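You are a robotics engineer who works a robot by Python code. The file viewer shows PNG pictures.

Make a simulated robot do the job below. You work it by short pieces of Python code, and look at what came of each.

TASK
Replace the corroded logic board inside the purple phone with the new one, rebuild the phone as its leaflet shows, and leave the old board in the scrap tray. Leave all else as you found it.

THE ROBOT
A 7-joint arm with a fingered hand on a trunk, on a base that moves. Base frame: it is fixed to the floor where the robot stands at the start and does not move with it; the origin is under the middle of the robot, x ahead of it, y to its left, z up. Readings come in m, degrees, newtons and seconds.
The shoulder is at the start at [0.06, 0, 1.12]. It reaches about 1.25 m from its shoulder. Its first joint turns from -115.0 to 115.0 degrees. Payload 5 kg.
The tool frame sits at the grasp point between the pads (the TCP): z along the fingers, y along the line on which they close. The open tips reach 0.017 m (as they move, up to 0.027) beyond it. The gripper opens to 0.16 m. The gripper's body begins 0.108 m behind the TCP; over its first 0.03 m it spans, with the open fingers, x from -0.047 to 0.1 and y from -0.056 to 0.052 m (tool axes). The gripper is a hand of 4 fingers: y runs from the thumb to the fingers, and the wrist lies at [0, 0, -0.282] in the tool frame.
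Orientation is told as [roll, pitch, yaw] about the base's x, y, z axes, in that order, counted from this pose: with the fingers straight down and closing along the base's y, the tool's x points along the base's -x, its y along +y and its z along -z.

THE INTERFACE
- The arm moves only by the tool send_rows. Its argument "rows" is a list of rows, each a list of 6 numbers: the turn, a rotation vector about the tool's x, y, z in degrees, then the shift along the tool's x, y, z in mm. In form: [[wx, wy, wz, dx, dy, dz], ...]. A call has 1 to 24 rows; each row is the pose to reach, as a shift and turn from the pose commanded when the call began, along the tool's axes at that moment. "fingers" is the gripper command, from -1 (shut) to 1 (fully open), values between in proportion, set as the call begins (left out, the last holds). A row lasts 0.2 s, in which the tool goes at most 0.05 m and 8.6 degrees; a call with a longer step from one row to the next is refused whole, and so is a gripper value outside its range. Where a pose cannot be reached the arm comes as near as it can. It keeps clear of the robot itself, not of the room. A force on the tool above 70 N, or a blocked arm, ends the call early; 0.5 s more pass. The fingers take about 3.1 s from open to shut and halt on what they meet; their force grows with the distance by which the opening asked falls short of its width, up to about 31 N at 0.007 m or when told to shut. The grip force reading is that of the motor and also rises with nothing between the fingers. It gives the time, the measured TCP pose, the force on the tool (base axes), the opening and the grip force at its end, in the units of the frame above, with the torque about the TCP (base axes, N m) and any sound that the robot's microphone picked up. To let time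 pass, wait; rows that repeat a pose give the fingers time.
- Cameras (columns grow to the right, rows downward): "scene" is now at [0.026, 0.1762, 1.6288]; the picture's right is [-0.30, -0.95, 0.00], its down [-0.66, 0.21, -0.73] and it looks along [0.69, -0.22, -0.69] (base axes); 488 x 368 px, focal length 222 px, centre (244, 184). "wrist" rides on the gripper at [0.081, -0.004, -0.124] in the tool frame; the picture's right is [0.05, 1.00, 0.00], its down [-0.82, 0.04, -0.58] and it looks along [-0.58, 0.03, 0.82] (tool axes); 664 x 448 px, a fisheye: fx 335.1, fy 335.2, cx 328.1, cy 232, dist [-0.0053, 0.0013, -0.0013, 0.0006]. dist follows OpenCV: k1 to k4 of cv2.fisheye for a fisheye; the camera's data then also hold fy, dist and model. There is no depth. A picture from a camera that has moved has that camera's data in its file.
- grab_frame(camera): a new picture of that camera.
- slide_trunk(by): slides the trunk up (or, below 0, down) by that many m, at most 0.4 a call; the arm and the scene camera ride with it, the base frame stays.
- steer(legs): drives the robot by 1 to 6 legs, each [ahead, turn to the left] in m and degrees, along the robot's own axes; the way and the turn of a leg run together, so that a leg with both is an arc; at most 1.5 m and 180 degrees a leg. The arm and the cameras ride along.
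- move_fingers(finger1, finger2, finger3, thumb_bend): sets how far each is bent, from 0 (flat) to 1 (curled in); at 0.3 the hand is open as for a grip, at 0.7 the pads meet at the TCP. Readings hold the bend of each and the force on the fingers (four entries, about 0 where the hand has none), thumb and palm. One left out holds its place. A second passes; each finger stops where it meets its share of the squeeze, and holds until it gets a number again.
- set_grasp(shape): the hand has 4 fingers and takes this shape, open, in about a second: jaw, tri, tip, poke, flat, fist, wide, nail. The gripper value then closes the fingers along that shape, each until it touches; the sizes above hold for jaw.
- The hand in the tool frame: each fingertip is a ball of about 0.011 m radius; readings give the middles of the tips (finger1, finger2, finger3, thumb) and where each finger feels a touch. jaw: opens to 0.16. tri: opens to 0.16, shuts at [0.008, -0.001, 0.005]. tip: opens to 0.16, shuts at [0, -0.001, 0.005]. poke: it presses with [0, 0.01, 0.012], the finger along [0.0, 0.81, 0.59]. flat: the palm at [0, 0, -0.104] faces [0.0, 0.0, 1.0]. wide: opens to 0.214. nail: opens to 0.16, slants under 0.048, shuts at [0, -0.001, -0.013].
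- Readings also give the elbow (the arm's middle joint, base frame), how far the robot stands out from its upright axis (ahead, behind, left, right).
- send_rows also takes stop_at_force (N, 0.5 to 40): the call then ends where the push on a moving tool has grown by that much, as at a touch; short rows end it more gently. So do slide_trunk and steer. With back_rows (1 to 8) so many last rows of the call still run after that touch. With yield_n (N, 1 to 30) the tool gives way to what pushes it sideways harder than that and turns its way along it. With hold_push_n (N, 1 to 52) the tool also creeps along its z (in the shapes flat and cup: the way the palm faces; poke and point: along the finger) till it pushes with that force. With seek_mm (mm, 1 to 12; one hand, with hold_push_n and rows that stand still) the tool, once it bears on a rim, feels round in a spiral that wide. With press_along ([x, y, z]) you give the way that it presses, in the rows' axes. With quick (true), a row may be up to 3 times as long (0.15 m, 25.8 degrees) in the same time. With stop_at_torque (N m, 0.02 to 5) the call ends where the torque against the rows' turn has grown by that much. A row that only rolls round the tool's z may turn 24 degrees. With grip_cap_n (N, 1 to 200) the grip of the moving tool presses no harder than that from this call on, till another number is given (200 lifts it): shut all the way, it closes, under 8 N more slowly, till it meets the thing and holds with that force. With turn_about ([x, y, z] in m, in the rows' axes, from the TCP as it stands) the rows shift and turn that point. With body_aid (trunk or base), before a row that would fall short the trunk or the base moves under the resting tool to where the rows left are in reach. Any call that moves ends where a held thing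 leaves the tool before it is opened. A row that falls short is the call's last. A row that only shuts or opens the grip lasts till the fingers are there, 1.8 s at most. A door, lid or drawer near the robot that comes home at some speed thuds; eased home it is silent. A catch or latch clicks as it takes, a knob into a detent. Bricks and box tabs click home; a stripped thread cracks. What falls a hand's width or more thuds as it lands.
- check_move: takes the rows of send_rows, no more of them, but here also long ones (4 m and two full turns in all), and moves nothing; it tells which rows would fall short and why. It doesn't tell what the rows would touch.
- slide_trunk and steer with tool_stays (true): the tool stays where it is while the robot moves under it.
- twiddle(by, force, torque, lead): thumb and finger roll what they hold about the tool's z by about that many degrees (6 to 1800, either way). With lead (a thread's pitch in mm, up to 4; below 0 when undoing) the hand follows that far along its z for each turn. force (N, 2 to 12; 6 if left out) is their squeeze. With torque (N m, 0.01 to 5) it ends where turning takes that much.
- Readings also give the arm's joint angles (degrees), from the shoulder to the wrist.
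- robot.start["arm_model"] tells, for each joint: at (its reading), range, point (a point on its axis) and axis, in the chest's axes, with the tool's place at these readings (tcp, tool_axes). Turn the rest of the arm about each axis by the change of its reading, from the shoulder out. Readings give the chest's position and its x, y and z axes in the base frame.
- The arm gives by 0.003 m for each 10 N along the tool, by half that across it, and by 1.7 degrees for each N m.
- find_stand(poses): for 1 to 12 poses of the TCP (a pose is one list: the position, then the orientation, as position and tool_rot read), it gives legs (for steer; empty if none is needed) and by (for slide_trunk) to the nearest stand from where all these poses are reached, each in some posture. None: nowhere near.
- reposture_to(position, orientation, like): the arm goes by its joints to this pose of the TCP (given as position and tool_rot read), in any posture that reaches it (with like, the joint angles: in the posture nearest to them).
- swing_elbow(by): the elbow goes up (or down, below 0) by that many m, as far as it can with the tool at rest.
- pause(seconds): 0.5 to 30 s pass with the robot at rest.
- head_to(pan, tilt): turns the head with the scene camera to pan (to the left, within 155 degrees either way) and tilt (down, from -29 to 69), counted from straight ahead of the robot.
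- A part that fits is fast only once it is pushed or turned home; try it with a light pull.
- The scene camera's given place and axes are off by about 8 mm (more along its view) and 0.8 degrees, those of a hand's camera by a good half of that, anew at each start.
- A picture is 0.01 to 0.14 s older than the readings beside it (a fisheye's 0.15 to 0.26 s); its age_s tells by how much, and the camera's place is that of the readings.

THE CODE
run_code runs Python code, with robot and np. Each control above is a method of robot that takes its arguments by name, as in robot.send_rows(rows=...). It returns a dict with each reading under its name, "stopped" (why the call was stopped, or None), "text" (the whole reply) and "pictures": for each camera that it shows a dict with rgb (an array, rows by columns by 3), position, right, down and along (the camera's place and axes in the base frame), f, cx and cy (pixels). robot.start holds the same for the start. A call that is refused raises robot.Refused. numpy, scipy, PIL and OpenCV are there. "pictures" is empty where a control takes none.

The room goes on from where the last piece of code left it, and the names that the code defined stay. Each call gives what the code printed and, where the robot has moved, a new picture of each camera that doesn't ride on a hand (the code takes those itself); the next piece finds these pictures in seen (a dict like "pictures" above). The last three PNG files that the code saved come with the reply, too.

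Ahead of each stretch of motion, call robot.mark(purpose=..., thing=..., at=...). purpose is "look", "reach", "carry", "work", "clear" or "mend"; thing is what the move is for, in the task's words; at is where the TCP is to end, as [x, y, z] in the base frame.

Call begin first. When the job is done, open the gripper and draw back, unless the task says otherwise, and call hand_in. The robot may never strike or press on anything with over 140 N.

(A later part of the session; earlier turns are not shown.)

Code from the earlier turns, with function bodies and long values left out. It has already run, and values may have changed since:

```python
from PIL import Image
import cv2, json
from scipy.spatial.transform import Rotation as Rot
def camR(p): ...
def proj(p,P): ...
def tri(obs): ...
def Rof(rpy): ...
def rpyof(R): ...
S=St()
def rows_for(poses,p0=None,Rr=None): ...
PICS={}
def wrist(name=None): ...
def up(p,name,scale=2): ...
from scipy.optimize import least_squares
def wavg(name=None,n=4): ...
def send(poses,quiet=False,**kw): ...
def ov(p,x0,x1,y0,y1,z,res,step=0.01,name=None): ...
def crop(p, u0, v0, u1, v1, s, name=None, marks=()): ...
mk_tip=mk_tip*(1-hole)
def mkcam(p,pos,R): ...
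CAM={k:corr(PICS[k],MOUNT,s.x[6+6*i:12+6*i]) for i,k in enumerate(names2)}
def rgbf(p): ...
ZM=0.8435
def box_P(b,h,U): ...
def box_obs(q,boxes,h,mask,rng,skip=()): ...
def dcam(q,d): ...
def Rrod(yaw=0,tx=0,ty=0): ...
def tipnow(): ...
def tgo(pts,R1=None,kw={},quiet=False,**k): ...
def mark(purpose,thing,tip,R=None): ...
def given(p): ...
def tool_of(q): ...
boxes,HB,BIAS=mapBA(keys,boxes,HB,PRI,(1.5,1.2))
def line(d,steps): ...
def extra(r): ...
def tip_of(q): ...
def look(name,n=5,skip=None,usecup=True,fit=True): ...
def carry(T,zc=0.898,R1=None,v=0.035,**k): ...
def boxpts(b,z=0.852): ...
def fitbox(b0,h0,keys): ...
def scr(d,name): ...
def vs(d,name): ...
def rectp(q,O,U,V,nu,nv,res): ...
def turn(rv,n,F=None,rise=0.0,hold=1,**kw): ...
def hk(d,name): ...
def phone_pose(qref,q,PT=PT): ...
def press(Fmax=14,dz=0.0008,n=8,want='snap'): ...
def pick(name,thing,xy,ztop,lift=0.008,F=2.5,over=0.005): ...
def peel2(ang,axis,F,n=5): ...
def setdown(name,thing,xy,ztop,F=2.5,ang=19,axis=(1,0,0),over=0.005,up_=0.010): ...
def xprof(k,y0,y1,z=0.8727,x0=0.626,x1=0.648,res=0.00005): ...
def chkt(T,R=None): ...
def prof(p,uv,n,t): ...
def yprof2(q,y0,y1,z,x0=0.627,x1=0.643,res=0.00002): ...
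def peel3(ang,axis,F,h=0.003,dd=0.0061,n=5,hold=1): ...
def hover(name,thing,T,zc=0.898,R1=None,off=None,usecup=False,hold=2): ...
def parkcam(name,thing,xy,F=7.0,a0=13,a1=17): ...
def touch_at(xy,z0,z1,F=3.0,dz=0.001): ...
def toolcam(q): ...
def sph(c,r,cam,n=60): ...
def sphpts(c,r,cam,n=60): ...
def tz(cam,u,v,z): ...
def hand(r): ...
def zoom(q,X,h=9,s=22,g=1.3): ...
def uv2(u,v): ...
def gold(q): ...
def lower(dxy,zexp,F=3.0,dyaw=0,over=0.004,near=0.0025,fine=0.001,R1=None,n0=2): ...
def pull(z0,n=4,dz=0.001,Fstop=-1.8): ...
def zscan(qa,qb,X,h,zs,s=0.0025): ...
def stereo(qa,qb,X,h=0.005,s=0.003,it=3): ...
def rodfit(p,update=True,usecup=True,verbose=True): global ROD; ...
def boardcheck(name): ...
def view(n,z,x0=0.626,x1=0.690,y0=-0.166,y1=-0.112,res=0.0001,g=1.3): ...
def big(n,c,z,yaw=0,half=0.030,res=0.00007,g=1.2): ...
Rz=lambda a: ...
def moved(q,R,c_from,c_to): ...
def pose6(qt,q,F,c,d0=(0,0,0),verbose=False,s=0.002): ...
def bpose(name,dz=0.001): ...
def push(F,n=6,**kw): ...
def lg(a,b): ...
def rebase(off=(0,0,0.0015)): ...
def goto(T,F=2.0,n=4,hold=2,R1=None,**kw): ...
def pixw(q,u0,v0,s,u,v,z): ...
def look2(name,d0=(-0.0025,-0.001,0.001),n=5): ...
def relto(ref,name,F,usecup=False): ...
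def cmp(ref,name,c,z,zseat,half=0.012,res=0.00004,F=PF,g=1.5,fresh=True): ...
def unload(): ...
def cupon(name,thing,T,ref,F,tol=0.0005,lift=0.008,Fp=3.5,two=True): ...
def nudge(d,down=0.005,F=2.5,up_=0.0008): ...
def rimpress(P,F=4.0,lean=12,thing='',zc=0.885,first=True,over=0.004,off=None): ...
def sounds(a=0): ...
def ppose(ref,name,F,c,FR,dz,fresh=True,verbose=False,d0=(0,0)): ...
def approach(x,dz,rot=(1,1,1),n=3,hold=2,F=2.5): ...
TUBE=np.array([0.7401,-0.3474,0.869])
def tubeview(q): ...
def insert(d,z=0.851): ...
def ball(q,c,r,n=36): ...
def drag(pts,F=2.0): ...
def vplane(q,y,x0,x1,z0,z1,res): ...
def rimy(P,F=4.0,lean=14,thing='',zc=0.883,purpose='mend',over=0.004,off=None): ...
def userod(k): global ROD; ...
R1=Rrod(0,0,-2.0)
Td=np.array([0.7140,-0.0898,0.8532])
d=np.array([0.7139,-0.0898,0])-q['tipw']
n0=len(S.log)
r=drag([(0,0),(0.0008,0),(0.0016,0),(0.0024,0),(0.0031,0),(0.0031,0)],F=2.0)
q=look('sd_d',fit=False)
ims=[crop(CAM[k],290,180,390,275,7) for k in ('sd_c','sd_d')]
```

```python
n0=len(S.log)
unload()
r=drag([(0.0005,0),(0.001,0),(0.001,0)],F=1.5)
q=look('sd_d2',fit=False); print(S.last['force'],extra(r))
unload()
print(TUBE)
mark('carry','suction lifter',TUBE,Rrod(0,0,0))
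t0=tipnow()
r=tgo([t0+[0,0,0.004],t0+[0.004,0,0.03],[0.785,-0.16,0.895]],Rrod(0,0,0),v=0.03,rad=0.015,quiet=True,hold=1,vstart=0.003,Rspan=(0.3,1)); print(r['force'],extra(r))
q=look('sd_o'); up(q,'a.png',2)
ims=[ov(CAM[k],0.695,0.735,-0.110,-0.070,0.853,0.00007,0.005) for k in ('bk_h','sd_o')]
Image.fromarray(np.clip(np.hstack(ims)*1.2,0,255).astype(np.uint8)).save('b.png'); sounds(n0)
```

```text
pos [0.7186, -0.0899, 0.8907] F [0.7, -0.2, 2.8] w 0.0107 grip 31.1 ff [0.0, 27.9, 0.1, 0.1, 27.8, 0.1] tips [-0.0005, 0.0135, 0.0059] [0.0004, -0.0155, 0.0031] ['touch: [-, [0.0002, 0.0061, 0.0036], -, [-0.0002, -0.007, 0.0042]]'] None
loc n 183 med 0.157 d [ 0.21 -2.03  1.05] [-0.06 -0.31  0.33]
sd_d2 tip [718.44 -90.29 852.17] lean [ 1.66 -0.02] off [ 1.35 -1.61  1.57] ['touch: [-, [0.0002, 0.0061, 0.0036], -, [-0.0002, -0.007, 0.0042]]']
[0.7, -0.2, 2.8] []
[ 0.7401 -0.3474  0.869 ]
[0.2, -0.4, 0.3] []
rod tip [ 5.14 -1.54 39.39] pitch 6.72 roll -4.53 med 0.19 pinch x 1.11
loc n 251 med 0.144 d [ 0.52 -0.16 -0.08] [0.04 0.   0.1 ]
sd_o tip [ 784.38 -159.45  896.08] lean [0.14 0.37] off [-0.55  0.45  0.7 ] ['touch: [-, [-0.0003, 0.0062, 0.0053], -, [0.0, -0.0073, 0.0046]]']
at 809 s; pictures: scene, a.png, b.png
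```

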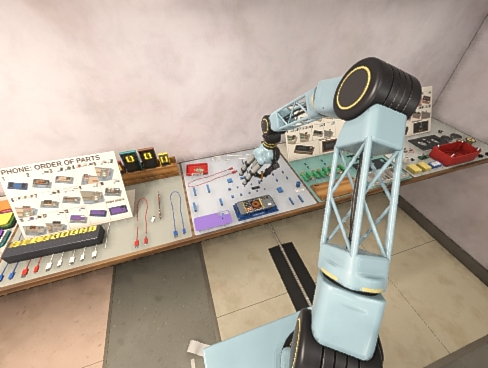

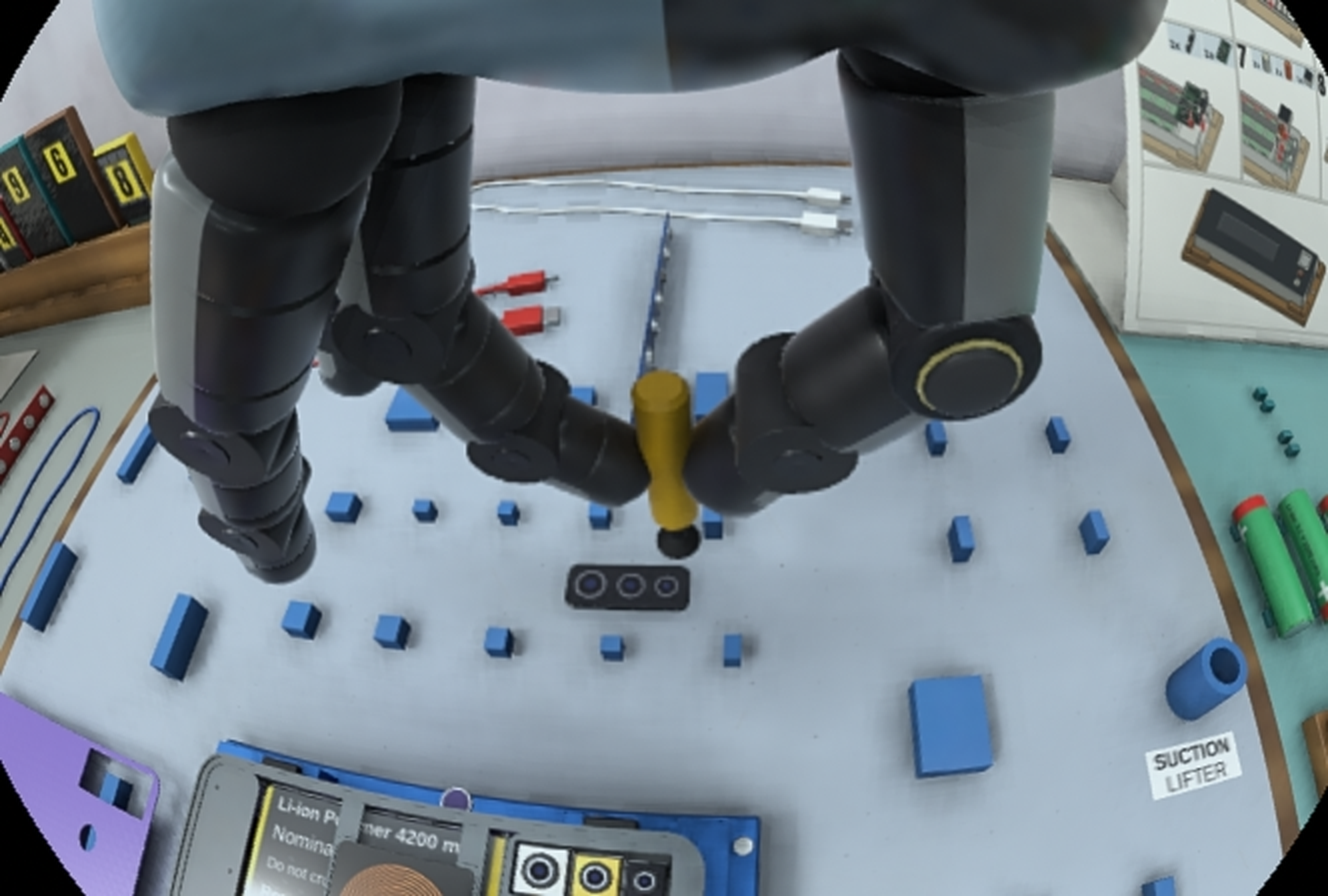

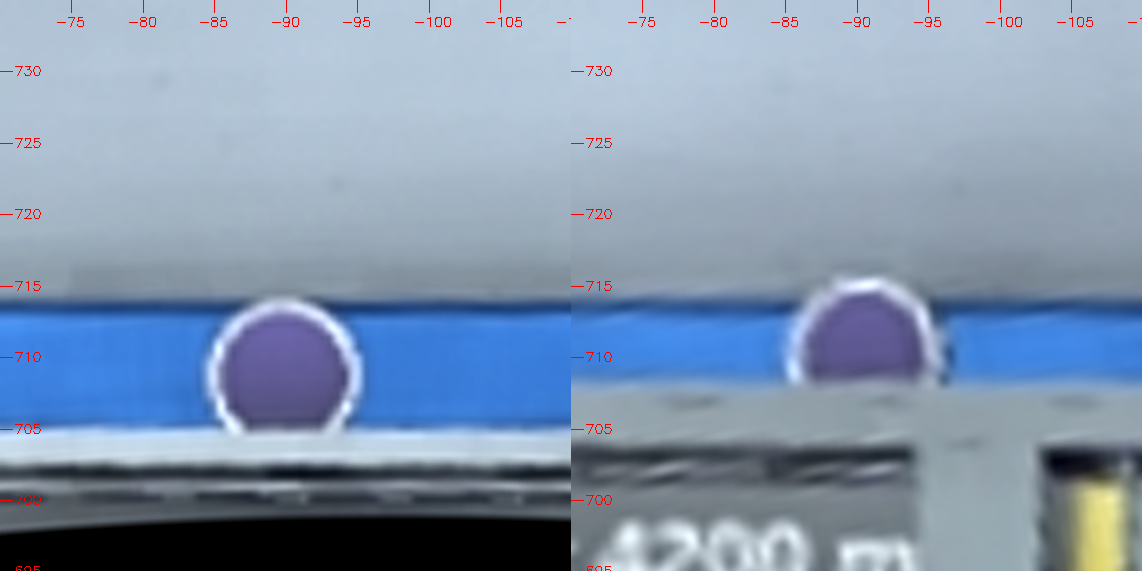

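```python
n0=len(S.log)
R1=Rrod(0,0,-2.0); Td=np.array([0.7138,-0.0905,0.8527])
mark('mend','fingerprint sensor disc',Td,R1)
S.off=np.array([0.0008,-0.0012,0.0022])
r=tgo([Td+[0.012,-0.004,0.03]-S.off,Td+[0.0015,0,0.006]-S.off],R1,v=0.025,rad=0.015,quiet=True,hold=2); print(r['force'],extra(r))
q=look('sd_h2',fit=False)
d=Td-q['tipw']
r=lower(d[:2],0.8527,F=1.8,near=0.001,n0=2,over=0.004,fine=0.0007)
q=look('sd_c2',fit=False); hand(r); sounds(n0)
```

```text
[0.8, -0.5, 1.0] []
loc n 178 med 0.159 d [-0.31 -2.96  2.5 ] [ 0.02 -0.15  0.23]
sd_h2 tip [715.37 -90.4  859.43] lean [1.84 0.29] off [ 0.87 -1.1   2.93] ['touch: [-, [0.0002, 0.0057, 0.0052], -, [0.0, -0.0074, 0.0043]]']
lower: stopped in row 4:  of 10 tip [712.9 -89.4 850.5] F [-0.1, 1.1, 1.3] 30.6 []
loc n 178 med 0.165 d [-0.38 -2.03  0.11] [ 0.01 -0.25  0.43]
sd_c2 tip [714.38 -90.71 853.09] lean [2.15 0.22] off [ 1.45 -1.32  2.6 ] ['touch: [-, [0.0002, 0.0062, 0.0049], -, [-0.0003, -0.0074, 0.0034]]']
pos [0.7142, -0.0903, 0.8902] F [-0.1, 1.1, 1.3] w 0.0107 grip 30.6 ff [0.0, 28.3, 0.0, 0.0, 28.2, 0.1] tips [-0.0005, 0.0135, 0.0059] [0.0004, -0.0155, 0.0031] ['touch: [-, [0.0002, 0.0062, 0.0049], -, [-0.0003, -0.0074, 0.0034]]'] stopped in row 4: the force on the tool changed by as much as was asked; the commanded pose now lies on the row's line, as far along as the tool got
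at 813 s; pictures: scene
```

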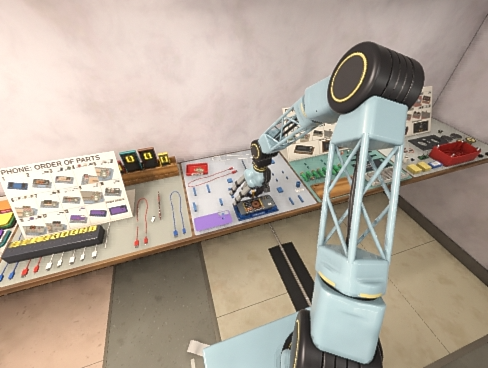

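```python
n0=len(S.log)
mark('work','fingerprint sensor disc',q['tipw']+[0.004,0,0])
r=drag([(0.0008,0),(0.0016,0),(0.0024,0),(0.0032,0),(0.004,0),(0.004,0)],F=1.8)
q=look('sd_d3',fit=False); print(S.last['force'],extra(r))
unload()
mark('carry','suction lifter',TUBE,Rrod(0,0,0))
t0=tipnow()
r=tgo([t0+[0,0,0.004],t0+[0.004,0,0.03],[0.785,-0.19,0.895]],Rrod(0,0,0),v=0.03,rad=0.015,quiet=True,hold=1,vstart=0.003,Rspan=(0.3,1)); print(r['force'],extra(r))
q=look('sd_o2'); up(q,'a.png',2)
ims=[ov(CAM[k],0.695,0.735,-0.110,-0.070,0.853,0.00007,0.005) for k in ('sd_o','sd_o2')]
Image.fromarray(np.clip(np.hstack(ims)*1.2,0,255).astype(np.uint8)).save('b.png'); sounds(n0)
```

```text
pos [0.7177, -0.0907, 0.8899] F [-0.2, 0.4, 1.5] w 0.0107 grip 30.6 ff [0.0, 28.5, 0.0, 0.0, 28.3, 0.0] tips [-0.0005, 0.0135, 0.0059] [0.0004, -0.0155, 0.0031] ['touch: [-, [0.0007, 0.0065, 0.0037], -, [0.0002, -0.0077, 0.0036]]'] None
loc n 180 med 0.163 d [-1.92 -2.75  1.77] [-0.   -0.22  0.33]
sd_d3 tip [716.58 -90.67 852.97] lean [2.12 0.19] off [-0.35 -1.27  2.78] ['touch: [-, [0.0007, 0.0065, 0.0037], -, [0.0002, -0.0077, 0.0036]]']
[-0.2, 0.4, 1.5] []
[0.1, -0.5, 0.0] []
rod tip [ 5.04 -1.45 39.49] pitch 6.55 roll -4.55 med 0.11 pinch x 1.10
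loc n 240 med 0.182 d [ 0.46 -0.28 -0.12] [-0.11 -0.02  0.12]
sd_o2 tip [ 786.57 -187.36  896.7 ] lean [0.22 0.36] off [1.46 2.55 1.78] ['touch: [-, [-0.0002, 0.0063, 0.0057], -, [-0.0002, -0.0073, 0.004]]']
at 816 s; pictures: scene, a.png, b.png
```

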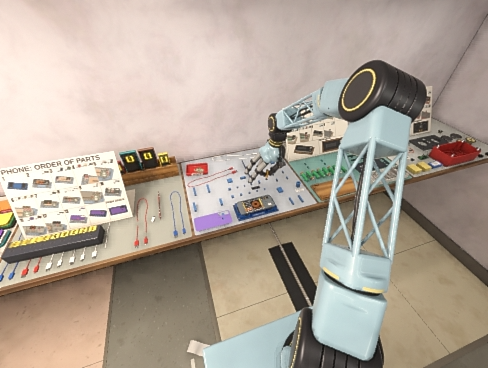

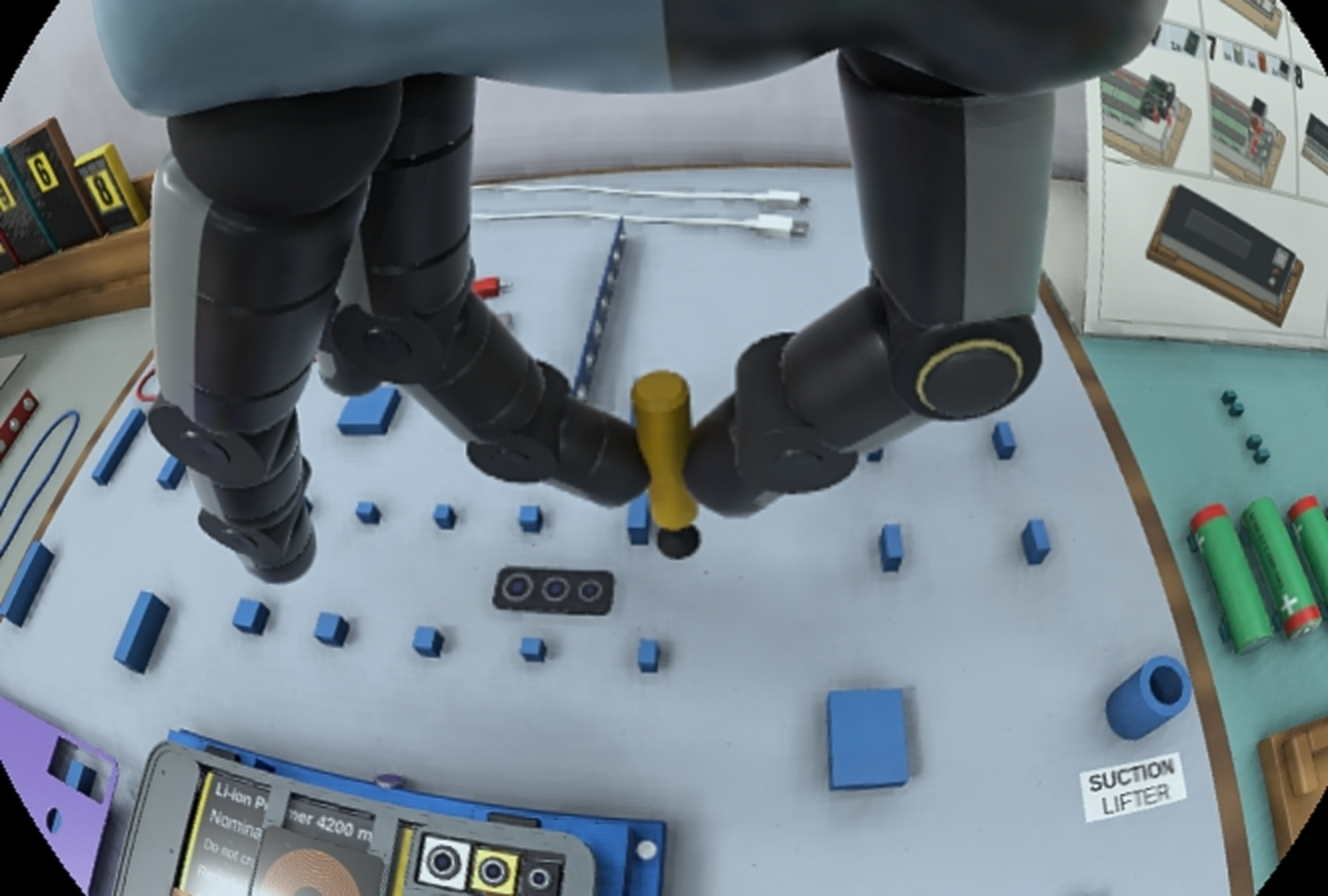

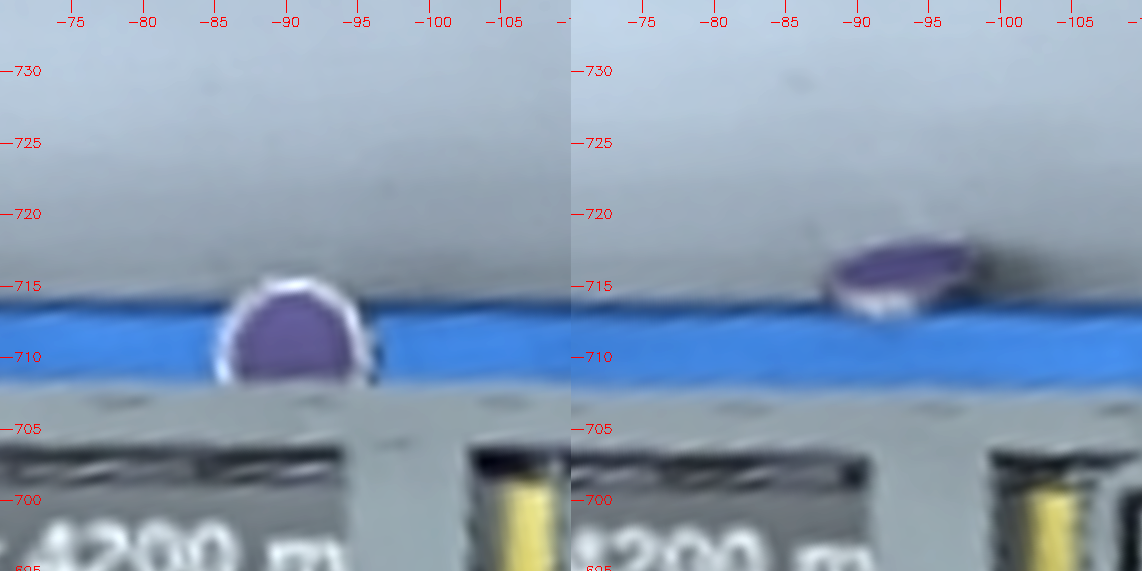

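```python
n0=len(S.log)
R1=Rrod(0,0,0); S.off=np.array([0.001,-0.001,0.0005])
r=tgo([TUBE+[0.002,0.01,0.022]-S.off,TUBE+[0,0,0.0045]-S.off],R1,v=0.03,rad=0.015,quiet=True,hold=2); print(r['force'],extra(r))
q=look('tube_h4'); tubeview(q); sounds(n0)
```

```text
[0.0, 0.1, 0.4] []
rod tip [ 5.08 -1.45 39.46] pitch 6.62 roll -4.59 med 0.15 pinch x 1.10
loc n 260 med 0.114 d [ 0.91 -0.21  1.23] [-0.1  -0.1   0.22]
tube_h4 tip [ 740.69 -345.27  874.  ] lean [0.08 0.  ] off [1.63 1.14 0.97] ['touch: [-, [0.0001, 0.0061, 0.005], -, [-0.0001, -0.0071, 0.0031]]']
at 819 s; pictures: scene, a.png
```

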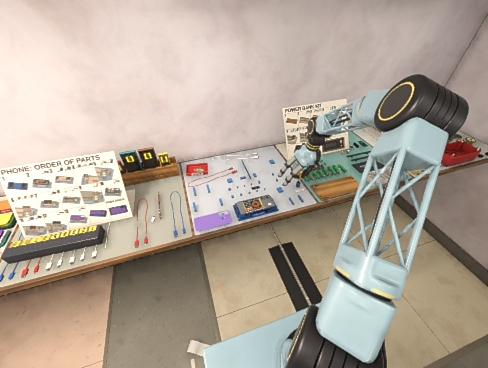

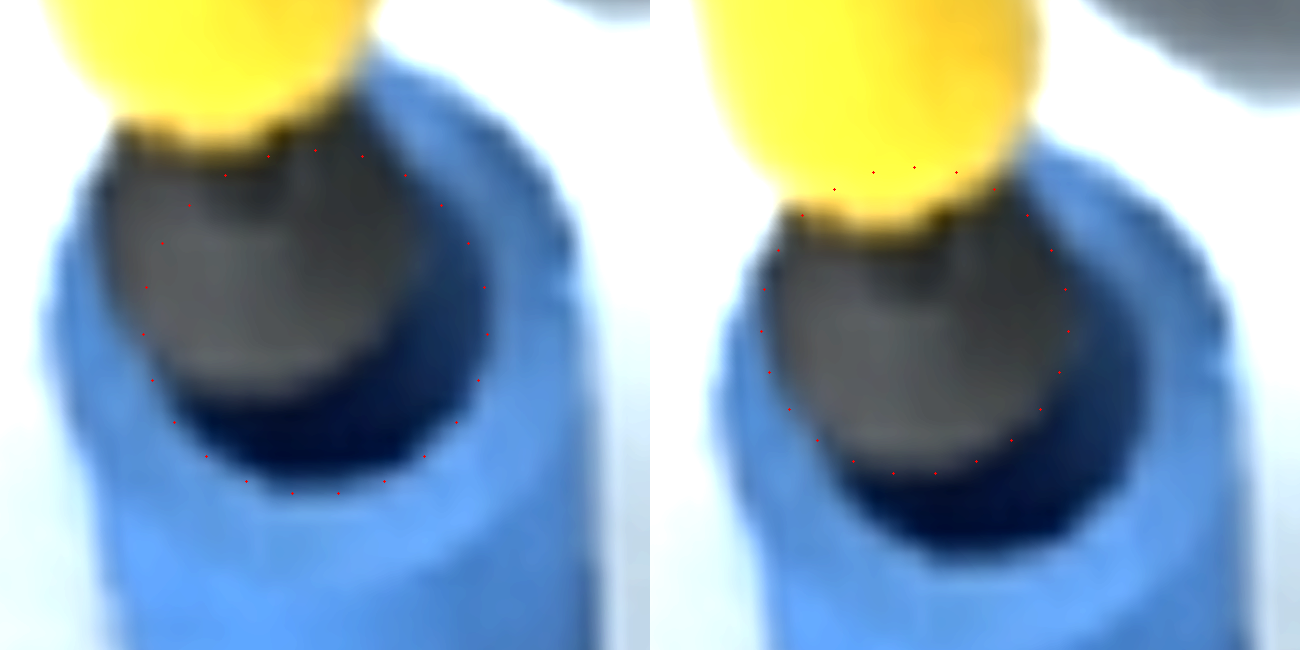

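```python
n0=len(S.log)
r=insert((-0.0001,-0.0018))
q=look('tube_i6',fit=False); crop(q,270,170,410,310,6,'a.png'); sounds(n0)
```

```text
[0.3, -1.1, 0.0] [0.7415, -0.3493, 0.8909] []
loc n 262 med 0.134 d [0.95 0.22 2.03] [-0.06 -0.2   0.14]
tube_i6 tip [ 741.37 -347.68  853.24] lean [ 0.12 -0.1 ] off [2.41 0.53 2.72] ['touch: [-, [-0.0007, 0.0059, 0.0055], -, [0.0002, -0.0065, 0.0045]]']
at 820 s; pictures: scene, a.png
```

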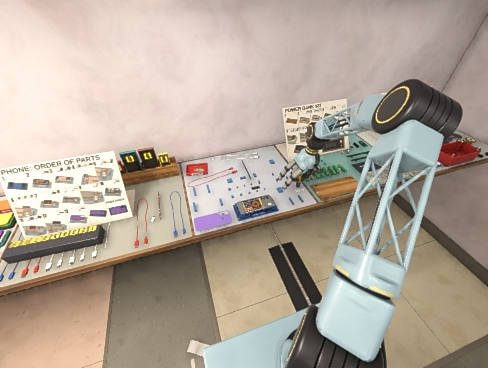

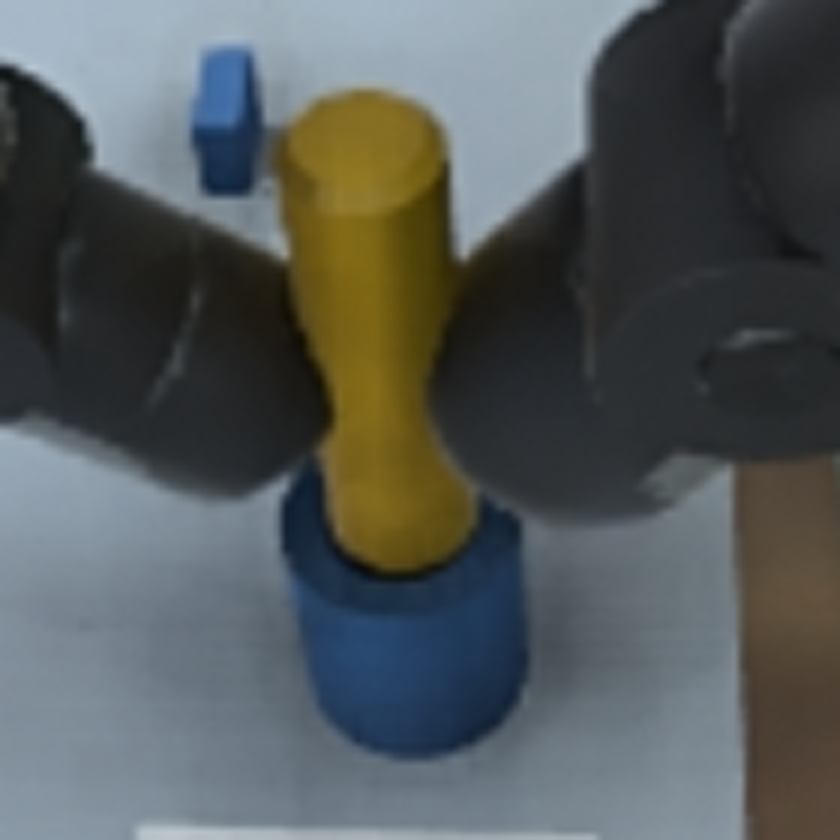

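```python
n0=len(S.log)
r=send(line([-0.0003,0,-0.006],[1,1]),quiet=True,stop_at_force=2.5); print(r['force'],r['stopped'])
mark('clear','suction lifter',tipnow()+[0,0,0.055])
r=send([(S.p,S.R)]*3+line([0,0,0.055],[0.5,1,1.5,1.5,1]),quiet=True,fingers=-0.68); print(r['width'],extra(r))
S.tip=np.array([0.0,0.0,-0.0042]); S.ax=np.array([0,0,1.])
def RN(phi,roll,psi,yaw=180): return Rot.from_euler('y',phi,degrees=True).as_matrix()@Rof([roll,0,yaw])@Rot.from_euler('z',psi,degrees=True).as_matrix()
R1=RN(32,4.5,5); print(np.round(rpyof(R1),1)); 
for nm,p_ in dict(f1=(0.03,0.124,-0.0137),f3=(-0.03,0.124,-0.0137),f2=(0,0.0155,-0.0099),th=(0,-0.018,-0.0138),cam=(0.081,-0.004,-0.124)).items():
    print(nm,np.round((np.array([0.7178,-0.093,0.8487])+R1@(np.array(p_)-S.tip))*1000,1), np.round((np.array([0.7178,-0.093,0.8487])+RN(32,4.5,-5)@(np.array(p_)-S.tip))*1000,1))
print([e for e in S.last['text'].split('\n') if e.startswith('joint')])
up(wrist(),'a.png',2)
```

```text
[-0.1, 0.4, -0.3] None
0.0249 []
[  7.6 -31.5 174.2]
f1 [ 744.2 -218.   855. ] [ 762.4 -212.8  843.2]
f3 [ 693.3 -212.8  886.3] [ 711.9 -218.   875.2]
f2 [ 720.3 -107.9  855.3] [ 722.6 -107.9  853.8]
th [723.5 -74.4 854.8] [720.8 -74.4 856.5]
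cam [849.9 -86.7 907.2] [848.8 -72.6 906.7]
['joint angles: [51.1, 45.3, 32.5, 87.4, -20.3, 50.0, -105.0]', "joints allow a turn about the tool's z of: [330.0, -90.0]"]
at 824 s; pictures: scene, a.png
```

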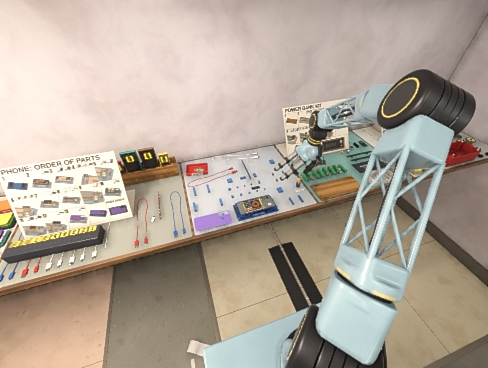

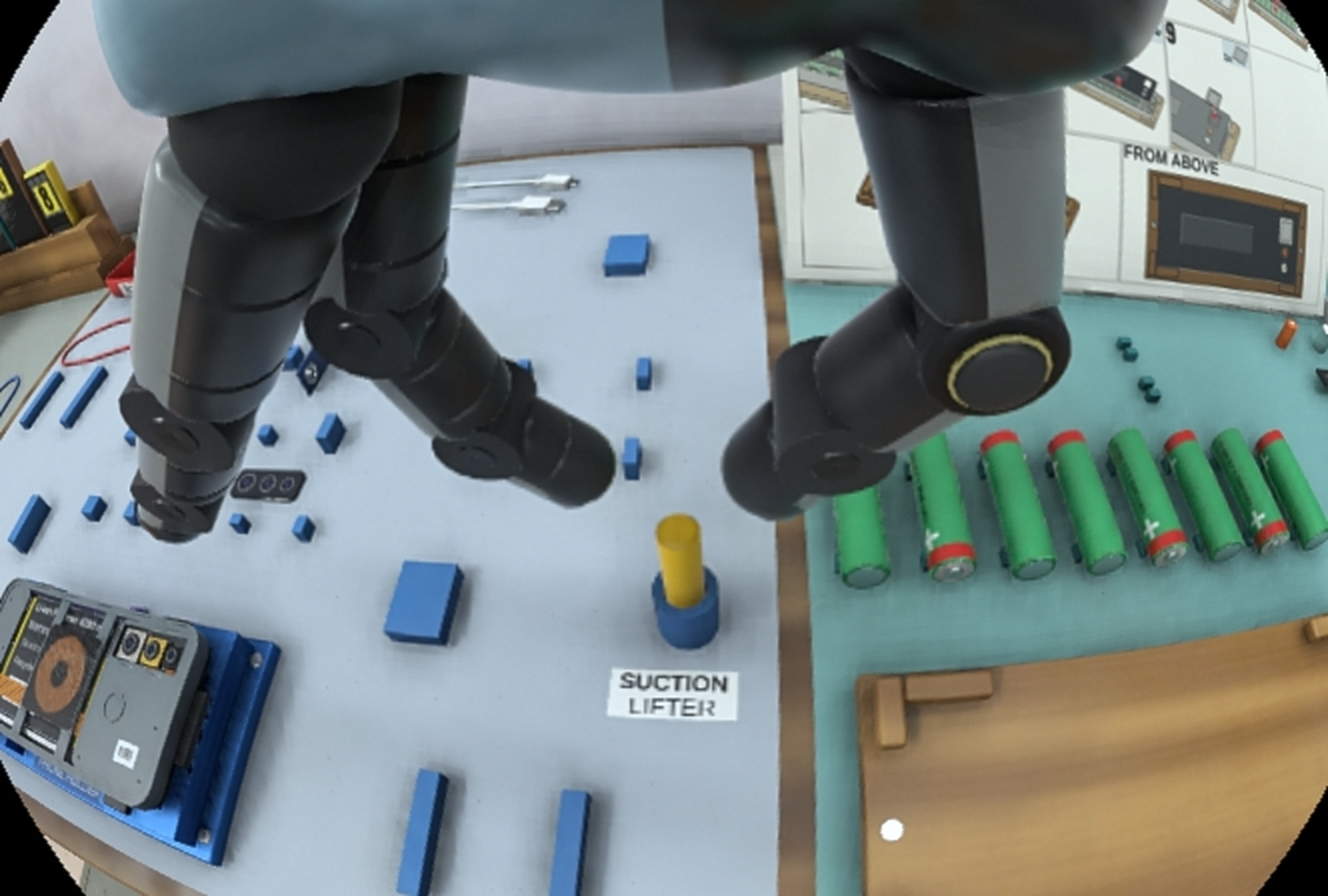

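```python
S.off=np.array([0.001,-0.001,0.001])
Tn=np.array([0.7178,-0.093,0.8487]); Th=Tn+[0.014,0,0.020]
def path_to(pts,Rs,n):
    """rows through pts with the rotations Rs at equal shares"""
    from scipy.spatial.transform import Slerp
    P=np.array([tipnow()]+[np.array(a)-S.off for a in pts]); C=np.r_[0,np.cumsum(np.linalg.norm(np.diff(P,axis=0),axis=1))]; C/=C[-1]
    RR=Rot.from_matrix([S.R]+list(Rs)); A=np.r_[0,np.cumsum([(RR[i].inv()*RR[i+1]).magnitude() for i in range(len(Rs))])]; sl=Slerp(A/A[-1],RR)
    w=np.minimum(np.minimum(np.arange(1,n+1),np.arange(n,0,-1))*0.4,1); ff=np.cumsum(w)/w.sum(); out=[]
    for f_ in ff:
        R=sl(min(f_,1)).as_matrix(); tp=np.array([np.mean(np.interp(np.clip(f_+np.linspace(-1,1,5)*min(0.06,f_,1-f_),0,1),C,P[:,k])) for k in range(3)]); out.append((tp-R@S.tip,R))
    return out
ps_=path_to([[0.765,-0.20,0.94],[0.755,-0.105,0.91],Th],[Rof([5,-3,-90]),R1],24)
st=[np.degrees(Rot.from_matrix(a[1].T@b[1]).magnitude()) for a,b in zip([(0,S.R)]+ps_[:-1],ps_)]; print(np.round(st,1))
r_=robot.check_move(rows=rows_for(ps_[:23]+[(Tn-S.off-R1@S.tip,R1)])); print(r_['text'])
```

```text
[3.4 6.7 8.4 8.4 8.4 8.4 8.4 8.4 8.4 8.4 8.4 8.3 8.4 8.4 8.4 8.4 8.4 8.4 8.4 8.4 8.4 8.4 6.7 3.4]
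would fall short: row 23, 24 (row 23: joint 6, 7 at its end (1 is at the shoulder); short by 0.003 m and 59.0 degrees; another posture of the arm reaches the last pose; with body_aid the robot looks for a place from which the rows are in reach)
fingertips at the last pose, as now bent (base frame): [[0.744, -0.215, 0.853], [0.712, -0.115, 0.842], [0.695, -0.212, 0.887], [0.715, -0.066, 0.839]]
at 824 s; pictures: scene
```

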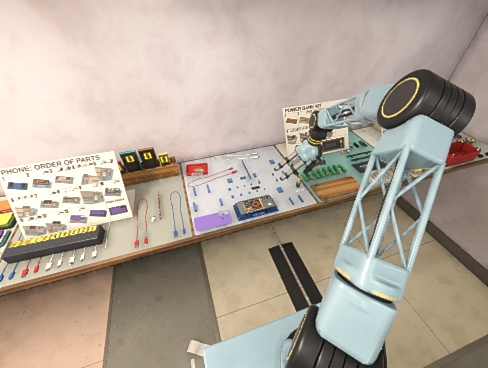

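```python
def unwrap(rows):
    rows=np.array(rows,float)
    for i in range(1,len(rows)):
        v=rows[i,:3]; a=np.linalg.norm(v)
        if a>90 and v@rows[i-1,:3]<0: rows[i,:3]=v/a*(a-360)
    return rows.tolist()
for phi in (32,25,18):
    R1=RN(phi,4.5,5); ps_=path_to([[0.765,-0.20,0.94],[0.755,-0.105,0.91],Th],[Rof([5,-3,-90]),R1],24)
    r_=robot.check_move(rows=unwrap(rows_for(ps_[:23]+[(Tn-S.off-R1@S.tip,R1)]))); print(phi,r_['text'][:300])
print([(j['at'],j['range']) for j in robot.start['arm_model']['joints']] if 'joints' in robot.start['arm_model'] else robot.start['arm_model'])
```

```text
32 every row is in reach
fingertips at the last pose, as now bent (base frame): [[0.744, -0.215, 0.853], [0.712, -0.115, 0.842], [0.695, -0.212, 0.887], [0.715, -0.066, 0.839]]
25 every row is in reach
fingertips at the last pose, as now bent (base frame): [[0.744, -0.215, 0.856], [0.713, -0.115, 0.841], [0.69, -0.212, 0.884], [0.716, -0.066, 0.839]]
18 every row is in reach
fingertips at the last pose, as now bent (base frame): [[0.743, -0.215, 0.859], [0.714, -0.115, 0.84], [0.686, -0.212, 0.88], [0.718, -0.066, 0.838]]
{'at': [-7.85, 18.35, 27.71, 108.4, -10.21, 55.66, -49.85], 'range': [[-112.0, 112.0], [-18.0, 155.0], [-147.0, 147.0], [2.0, 147.0], [-164.0, 164.0], [-115.0, 115.0], [-172.0, 172.0]], 'point': [[0.0599, -0.0002, -0.0999], [0.0599, -0.0002, 0.0001], [0.1066, 0.0062, 0.1422], [0.2488, 0.046, 0.4619], [0.3652, 0.1341, 0.4138], [0.563, 0.301, 0.2371], [0.563, 0.301, 0.1671]], 'axis': [[0.0001, 0.0002, -1.0], [-0.1365, 0.9906, 0.0002], [0.3118, 0.0428, 0.9492], [-0.5581, 0.8167, 0.1465], [0.6312, 0.5325, -0.5639], [-0.6447, 0.7644, 0.0001], [0.0001, 0.0002, -1.0]], 'slides': [False, False, False, False, False, False, False], 'tcp': [0.563, 0.3011, -0.0446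], 'tool_axes': [[-1.0, 0.0001, -0.0001], [0.0001, 1.0, 0.0002], [0.0001, 0.0002, -1.0]]}
at 824 s; pictures: scene
```

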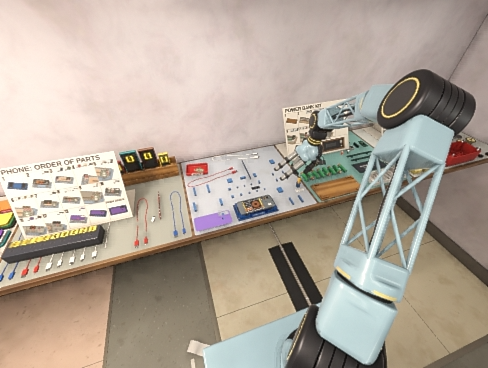

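```python
n0=len(S.log)
_rows_for0=rows_for
def rows_for(ch): return unwrap(_rows_for0(ch))
R1=RN(32,4.5,5)
mark('reach','fingerprint sensor disc',Tn,R1)
r=robot.set_grasp(shape='nail')
ps_=path_to([[0.765,-0.20,0.94],[0.755,-0.105,0.91],Th],[Rof([5,-3,-90]),R1],24)
r=send(ps_,quiet=True,fingers=-0.74); hand(r); print(extra(r), r['tool_rot'])
up(wavg('sn_h'),'a.png',2)
q=look2('sn_h',(0.0,0.0,0.001)); sounds(n0)
```

```text
pos [0.7315, -0.0913, 0.8651] F [0.2, 0.3, 0.6] w 0.0205 grip 0.2 ff [0.1, 0.0, 0.0, 0.1, 0.1, 0.0] tips [-0.0004, 0.0211, -0.0121] [-0.0004, -0.0235, -0.0141] [] None
[] [7.4, -31.7, 174.4]
loc n 39 med 0.136 d [-0.09  2.57 -0.12] [-0.53  0.11  0.62]
sn_h tip [732.58 -91.39 868.24] rpy [  8.15 -31.65 174.84] off [1.78 0.61 0.54]
at 830 s; pictures: scene, a.png
```

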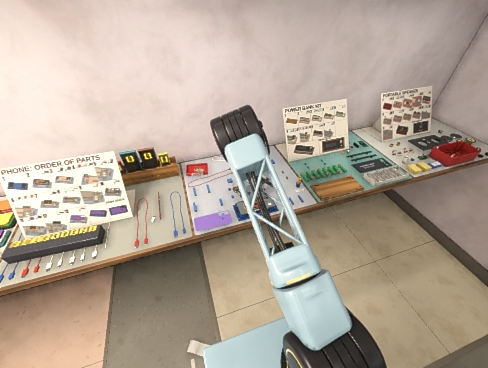

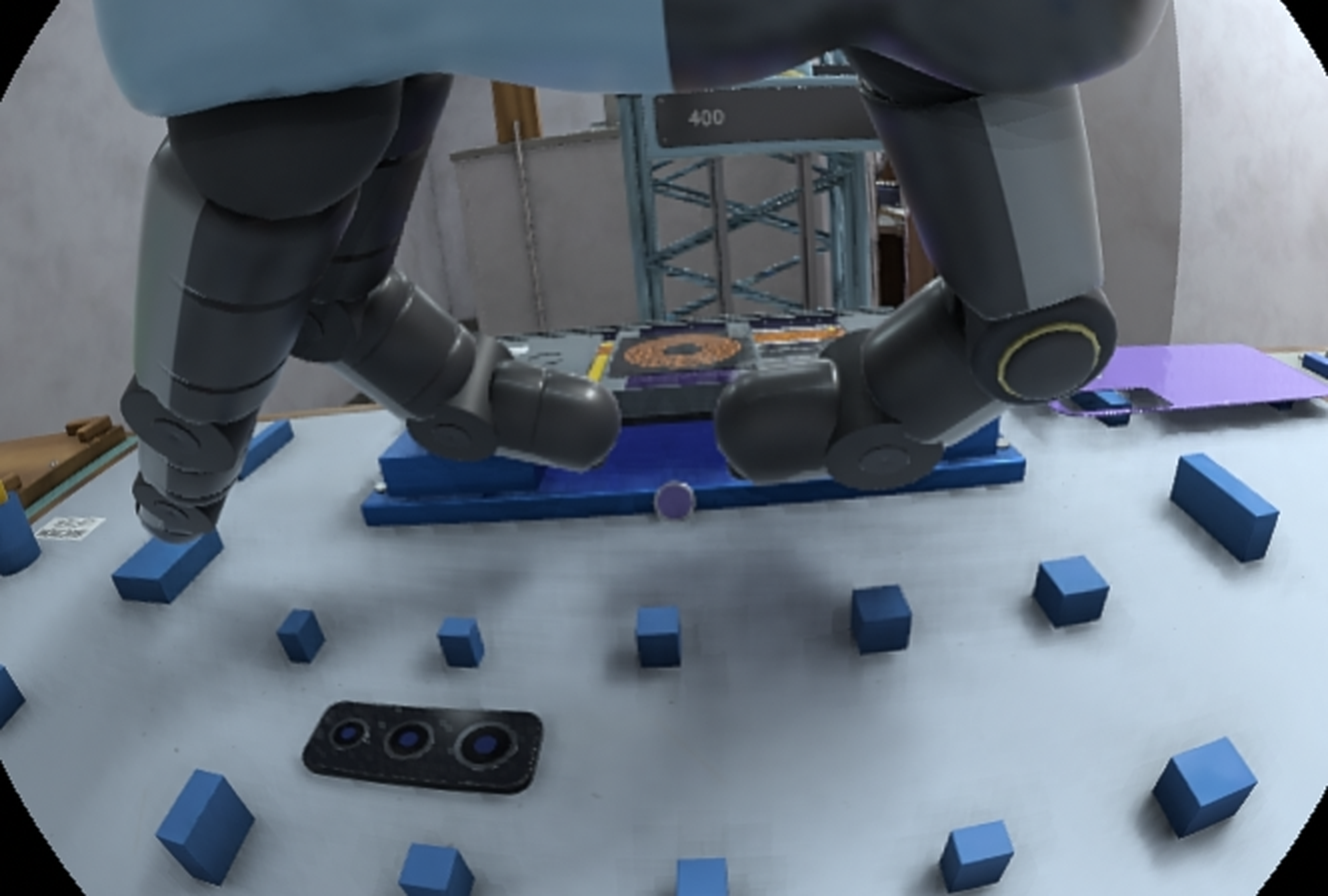

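```python
def purple_pts(q,X,r=14):
    uv=proj(q,np.array(X)); u0,v0=int(uv[0])-r,int(uv[1])-r; s=8
    im=cv2.resize(q['rgb'][v0:v0+2*r,u0:u0+2*r],None,fx=s,fy=s,interpolation=cv2.INTER_CUBIC).astype(float)
    return im,u0,v0,s
qa,qb=CAM['sd_o2'],CAM['sn_h']
def disc_pts(c,al,yaw,R_,n=24,d=0):
    nrm=np.array([np.sin(al)*np.cos(yaw),np.sin(al)*np.sin(yaw),np.cos(al)]); e1=np.cross([0,0,1.],nrm); e1/=np.linalg.norm(e1); e2=np.cross(nrm,e1)
    t=np.linspace(0,2*np.pi,n,endpoint=False); return c+nrm*d+R_*(np.outer(np.cos(t),e1)+np.outer(np.sin(t),e2))
def showdisc(qs,c,al,yaw):
    ims=[]
    for q_ in qs:
        uv=proj(q_,c); u=int(663-uv[0]);v=int(447-uv[1])
        ims.append(crop(q_,u-20,v-20,u+20,v+20,16,marks=[disc_pts(c,al,yaw,0.0054),disc_pts(c,al,yaw,0.0054,12,-0.002)]))
    Image.fromarray(np.clip(np.hstack(ims)*1.3,0,255).astype(np.uint8)).save('a.png')
ub=(663-(674.5/2-0.25),447-(500/2-0.25))
Xa=np.array([0.7162,-0.0932,0.853]); ua=proj(qa,Xa)
X,res=tri([(qa,*ua),(qb,*ub)]); print(np.round(X*1000,2),res)
showdisc([qa,qb],X,np.radians(62),0)
```

```text
[717.92 -91.77 845.63] [0.0023702055026337187, 0.0023701729221572657]
at 830 s; pictures: a.png
```

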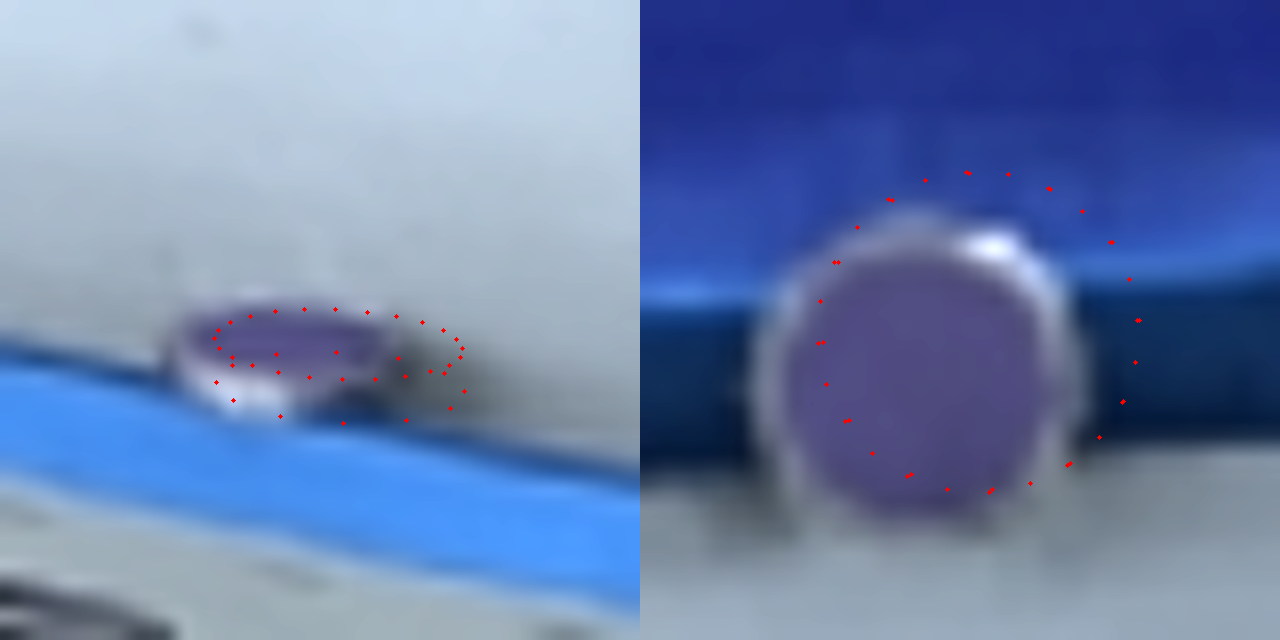

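```python
def boxmarks():
    out=[]
    for b in boxes:
        for sx in (-1,1):
            for sy in (-1,1):
                for h in (0,HB): out.append([b[0]+sx*b[2]/2,b[1]+sy*b[3]/2,ZM+h])
    return np.array(out)
BM=boxmarks(); vis=BM[(BM[:,0]<0.84)]
crop(qb,40,220,664,448,3,'a.png',marks=[vis,[[0.714,y,0.851] for y in np.arange(-0.186,0.01,0.0194)],[[0.714,y,0.8435] for y in np.arange(-0.186,0.01,0.0194)]]);
print(np.round(qb['position'],4), np.round(given(PICS['sn_h'])['position'],4), PICS['sn_h'].get('age_s'))
```

```text
[ 0.8769 -0.0817  0.9309] [ 0.8769 -0.0842  0.931 ] 0.188
at 830 s; pictures: a.png
```

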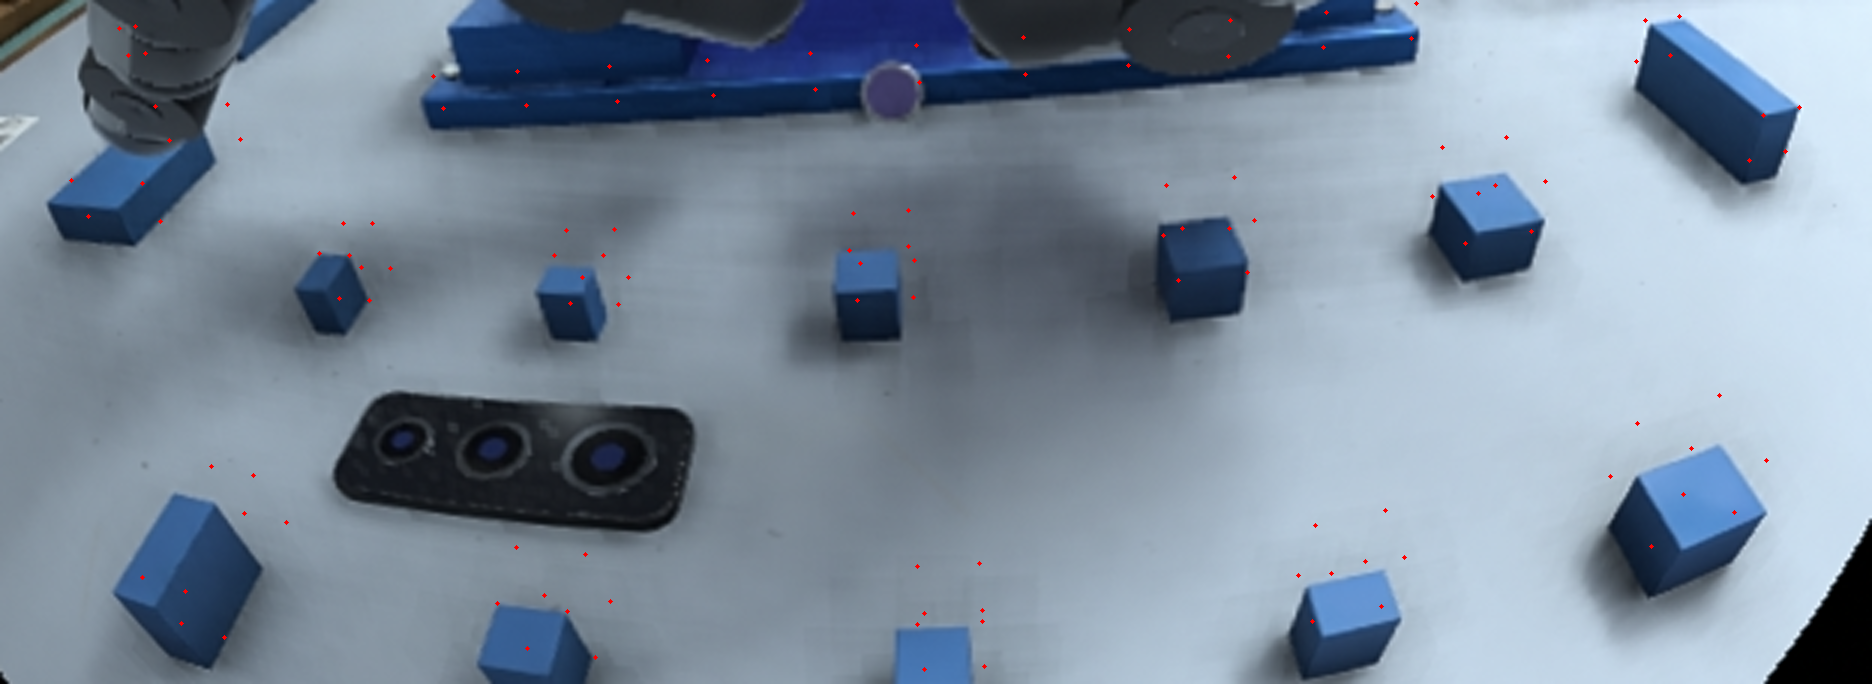

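```python
pairs=[((853,213),(836,251)),((908,210),(898,251)),((849,250),(836,292)),((908,246),(899,290)),((857,300),(839,340)),((913,297),(901,339)),
((1166,185),(1159,224)),((1234,177),(1230,218)),((1254,220),(1247,259)),((1178,280),(1170,321)),((1247,272),(1243,314)),
((1637,423),(1640,477)),((1719,395),(1720,446)),((1683,494),(1685,550)),((1766,460),(1765,514)),((1651,546),(1648,597)),
((211,466),(177,494)),((253,475),(214,501)),((142,577),(117,594)),((185,591),(157,606)),((224,637),(207,667)),((286,522),(260,569)),
((1799,107),(1798,108+4)),((71,180),(49,204)),((88,216),(62,242)),((160,221),(134,244))]
pairs=pairs[:22]+pairs[23:]
def tocrop(uv): return np.c_[(663-uv[:,0]-40+.5)*3-.5,(447-uv[:,1]-220+.5)*3-.5]
D=tocrop(proj(qb,vis)); P3=[];U2=[]
for a,b in pairs:
    i=np.argmin(np.linalg.norm(D-a,axis=1)); P3.append(vis[i]); U2.append(b)
P3=np.array(P3);U2=np.array(U2,float)
s=least_squares(lambda d:(tocrop(proj(dcam(qb,d),P3))-U2).ravel()/3,np.zeros(6),loss='cauchy',x_scale=0.001); q1=dcam(qb,s.x)
print(np.round(s.fun,1)); g=given(PICS['sn_h']); print(np.round((q1['position']-g['position'])*1000,2),np.round(np.degrees(Rot.from_matrix(camR(q1)@camR(g).T).as_rotvec()),2))
def locate2(p,q0,skip=(),rngs=(2.5,1.5,1.5),mask=None):
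    mask=mk_tip if mask is None else mask
    g=given(p); q=mkcam(p,q0['position'],camR(q0)); rgbf(q); p['cf']=q['cf']
    for rng in rngs:
        I,U,m,n,K=box_obs(q,boxes,HB,mask,rng,skip); P=box_P(boxes[I],HB,U)
        def res(d):
            c=dcam(q,d); return np.r_[(((proj(c,P)-m)*n).sum(1)+BIAS[K])/0.25,(c['position']-q0['position'])/0.004,Rot.from_matrix(camR(c)@camR(q0).T).as_rotvec()/0.01]
        s=least_squares(res,np.zeros(6),loss='cauchy',x_scale=0.001); q=dcam(q,s.x)
    print('loc2 n',len(I),'med',round(np.median(abs(s.fun))*.25,3),'d',np.round((q['position']-g['position'])*1000,2),np.round(np.degrees(Rot.from_matrix(camR(q)@camR(g).T).as_rotvec()),2)); return q
q2=locate2(PICS['sn_h'],q1,skip=S.skip)
p_=wavg('sn_h2'); print(np.abs(p_['rgb'].astype(float)-PICS['sn_h']['rgb']).mean()); q3=locate2(p_,q2,skip=S.skip); print(np.round(tip_of(q3)[0]*1000,2), np.round(tipnow()*1000,2), np.round(rpyof(tool_of(q3)[1]),2))
crop(q3,40,220,664,448,3,'a.png',marks=[vis,[[0.714,y,0.851] for y in np.arange(-0.186,0.01,0.0194)],[[0.714,y,0.8435] for y in np.arange(-0.186,0.01,0.0194)]]);
```

```text
[ 0.8  0.5 -1.  -0.4 -0.5 -0.1 -1.6 -0.4  1.1  0.6 -0.4  0.1  0.1  0.1 -0.4 -0.4  0.7  1.1  0.2  0.4 -0.5 -0.2 -0.6 -0.2  0.3 -0.1 -0.5 -0.1  0.9
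 -0.4  0.4  0.7  2.5  5.4  4.4  6.6 -0.4 10.4  0.7 11.7 -2.1  6.   0.4 -0.7 -1.2 -0.8  0.3 -1.4  0.2  0.3]
[-5.45  2.43  2.03] [ 0.08  0.23 -0.01]
loc2 n 158 med 0.158 d [-5.39  2.55  2.31] [-0.02  0.18 -0.06]
4.360709579388985
loc2 n 160 med 0.167 d [-5.39  2.57  2.31] [-0.03  0.19 -0.06]
[727.09 -89.14 870.8 ] [730.8 -92.  867.7] [  7.57 -31.78 174.47]
at 830 s; pictures: a.png
```

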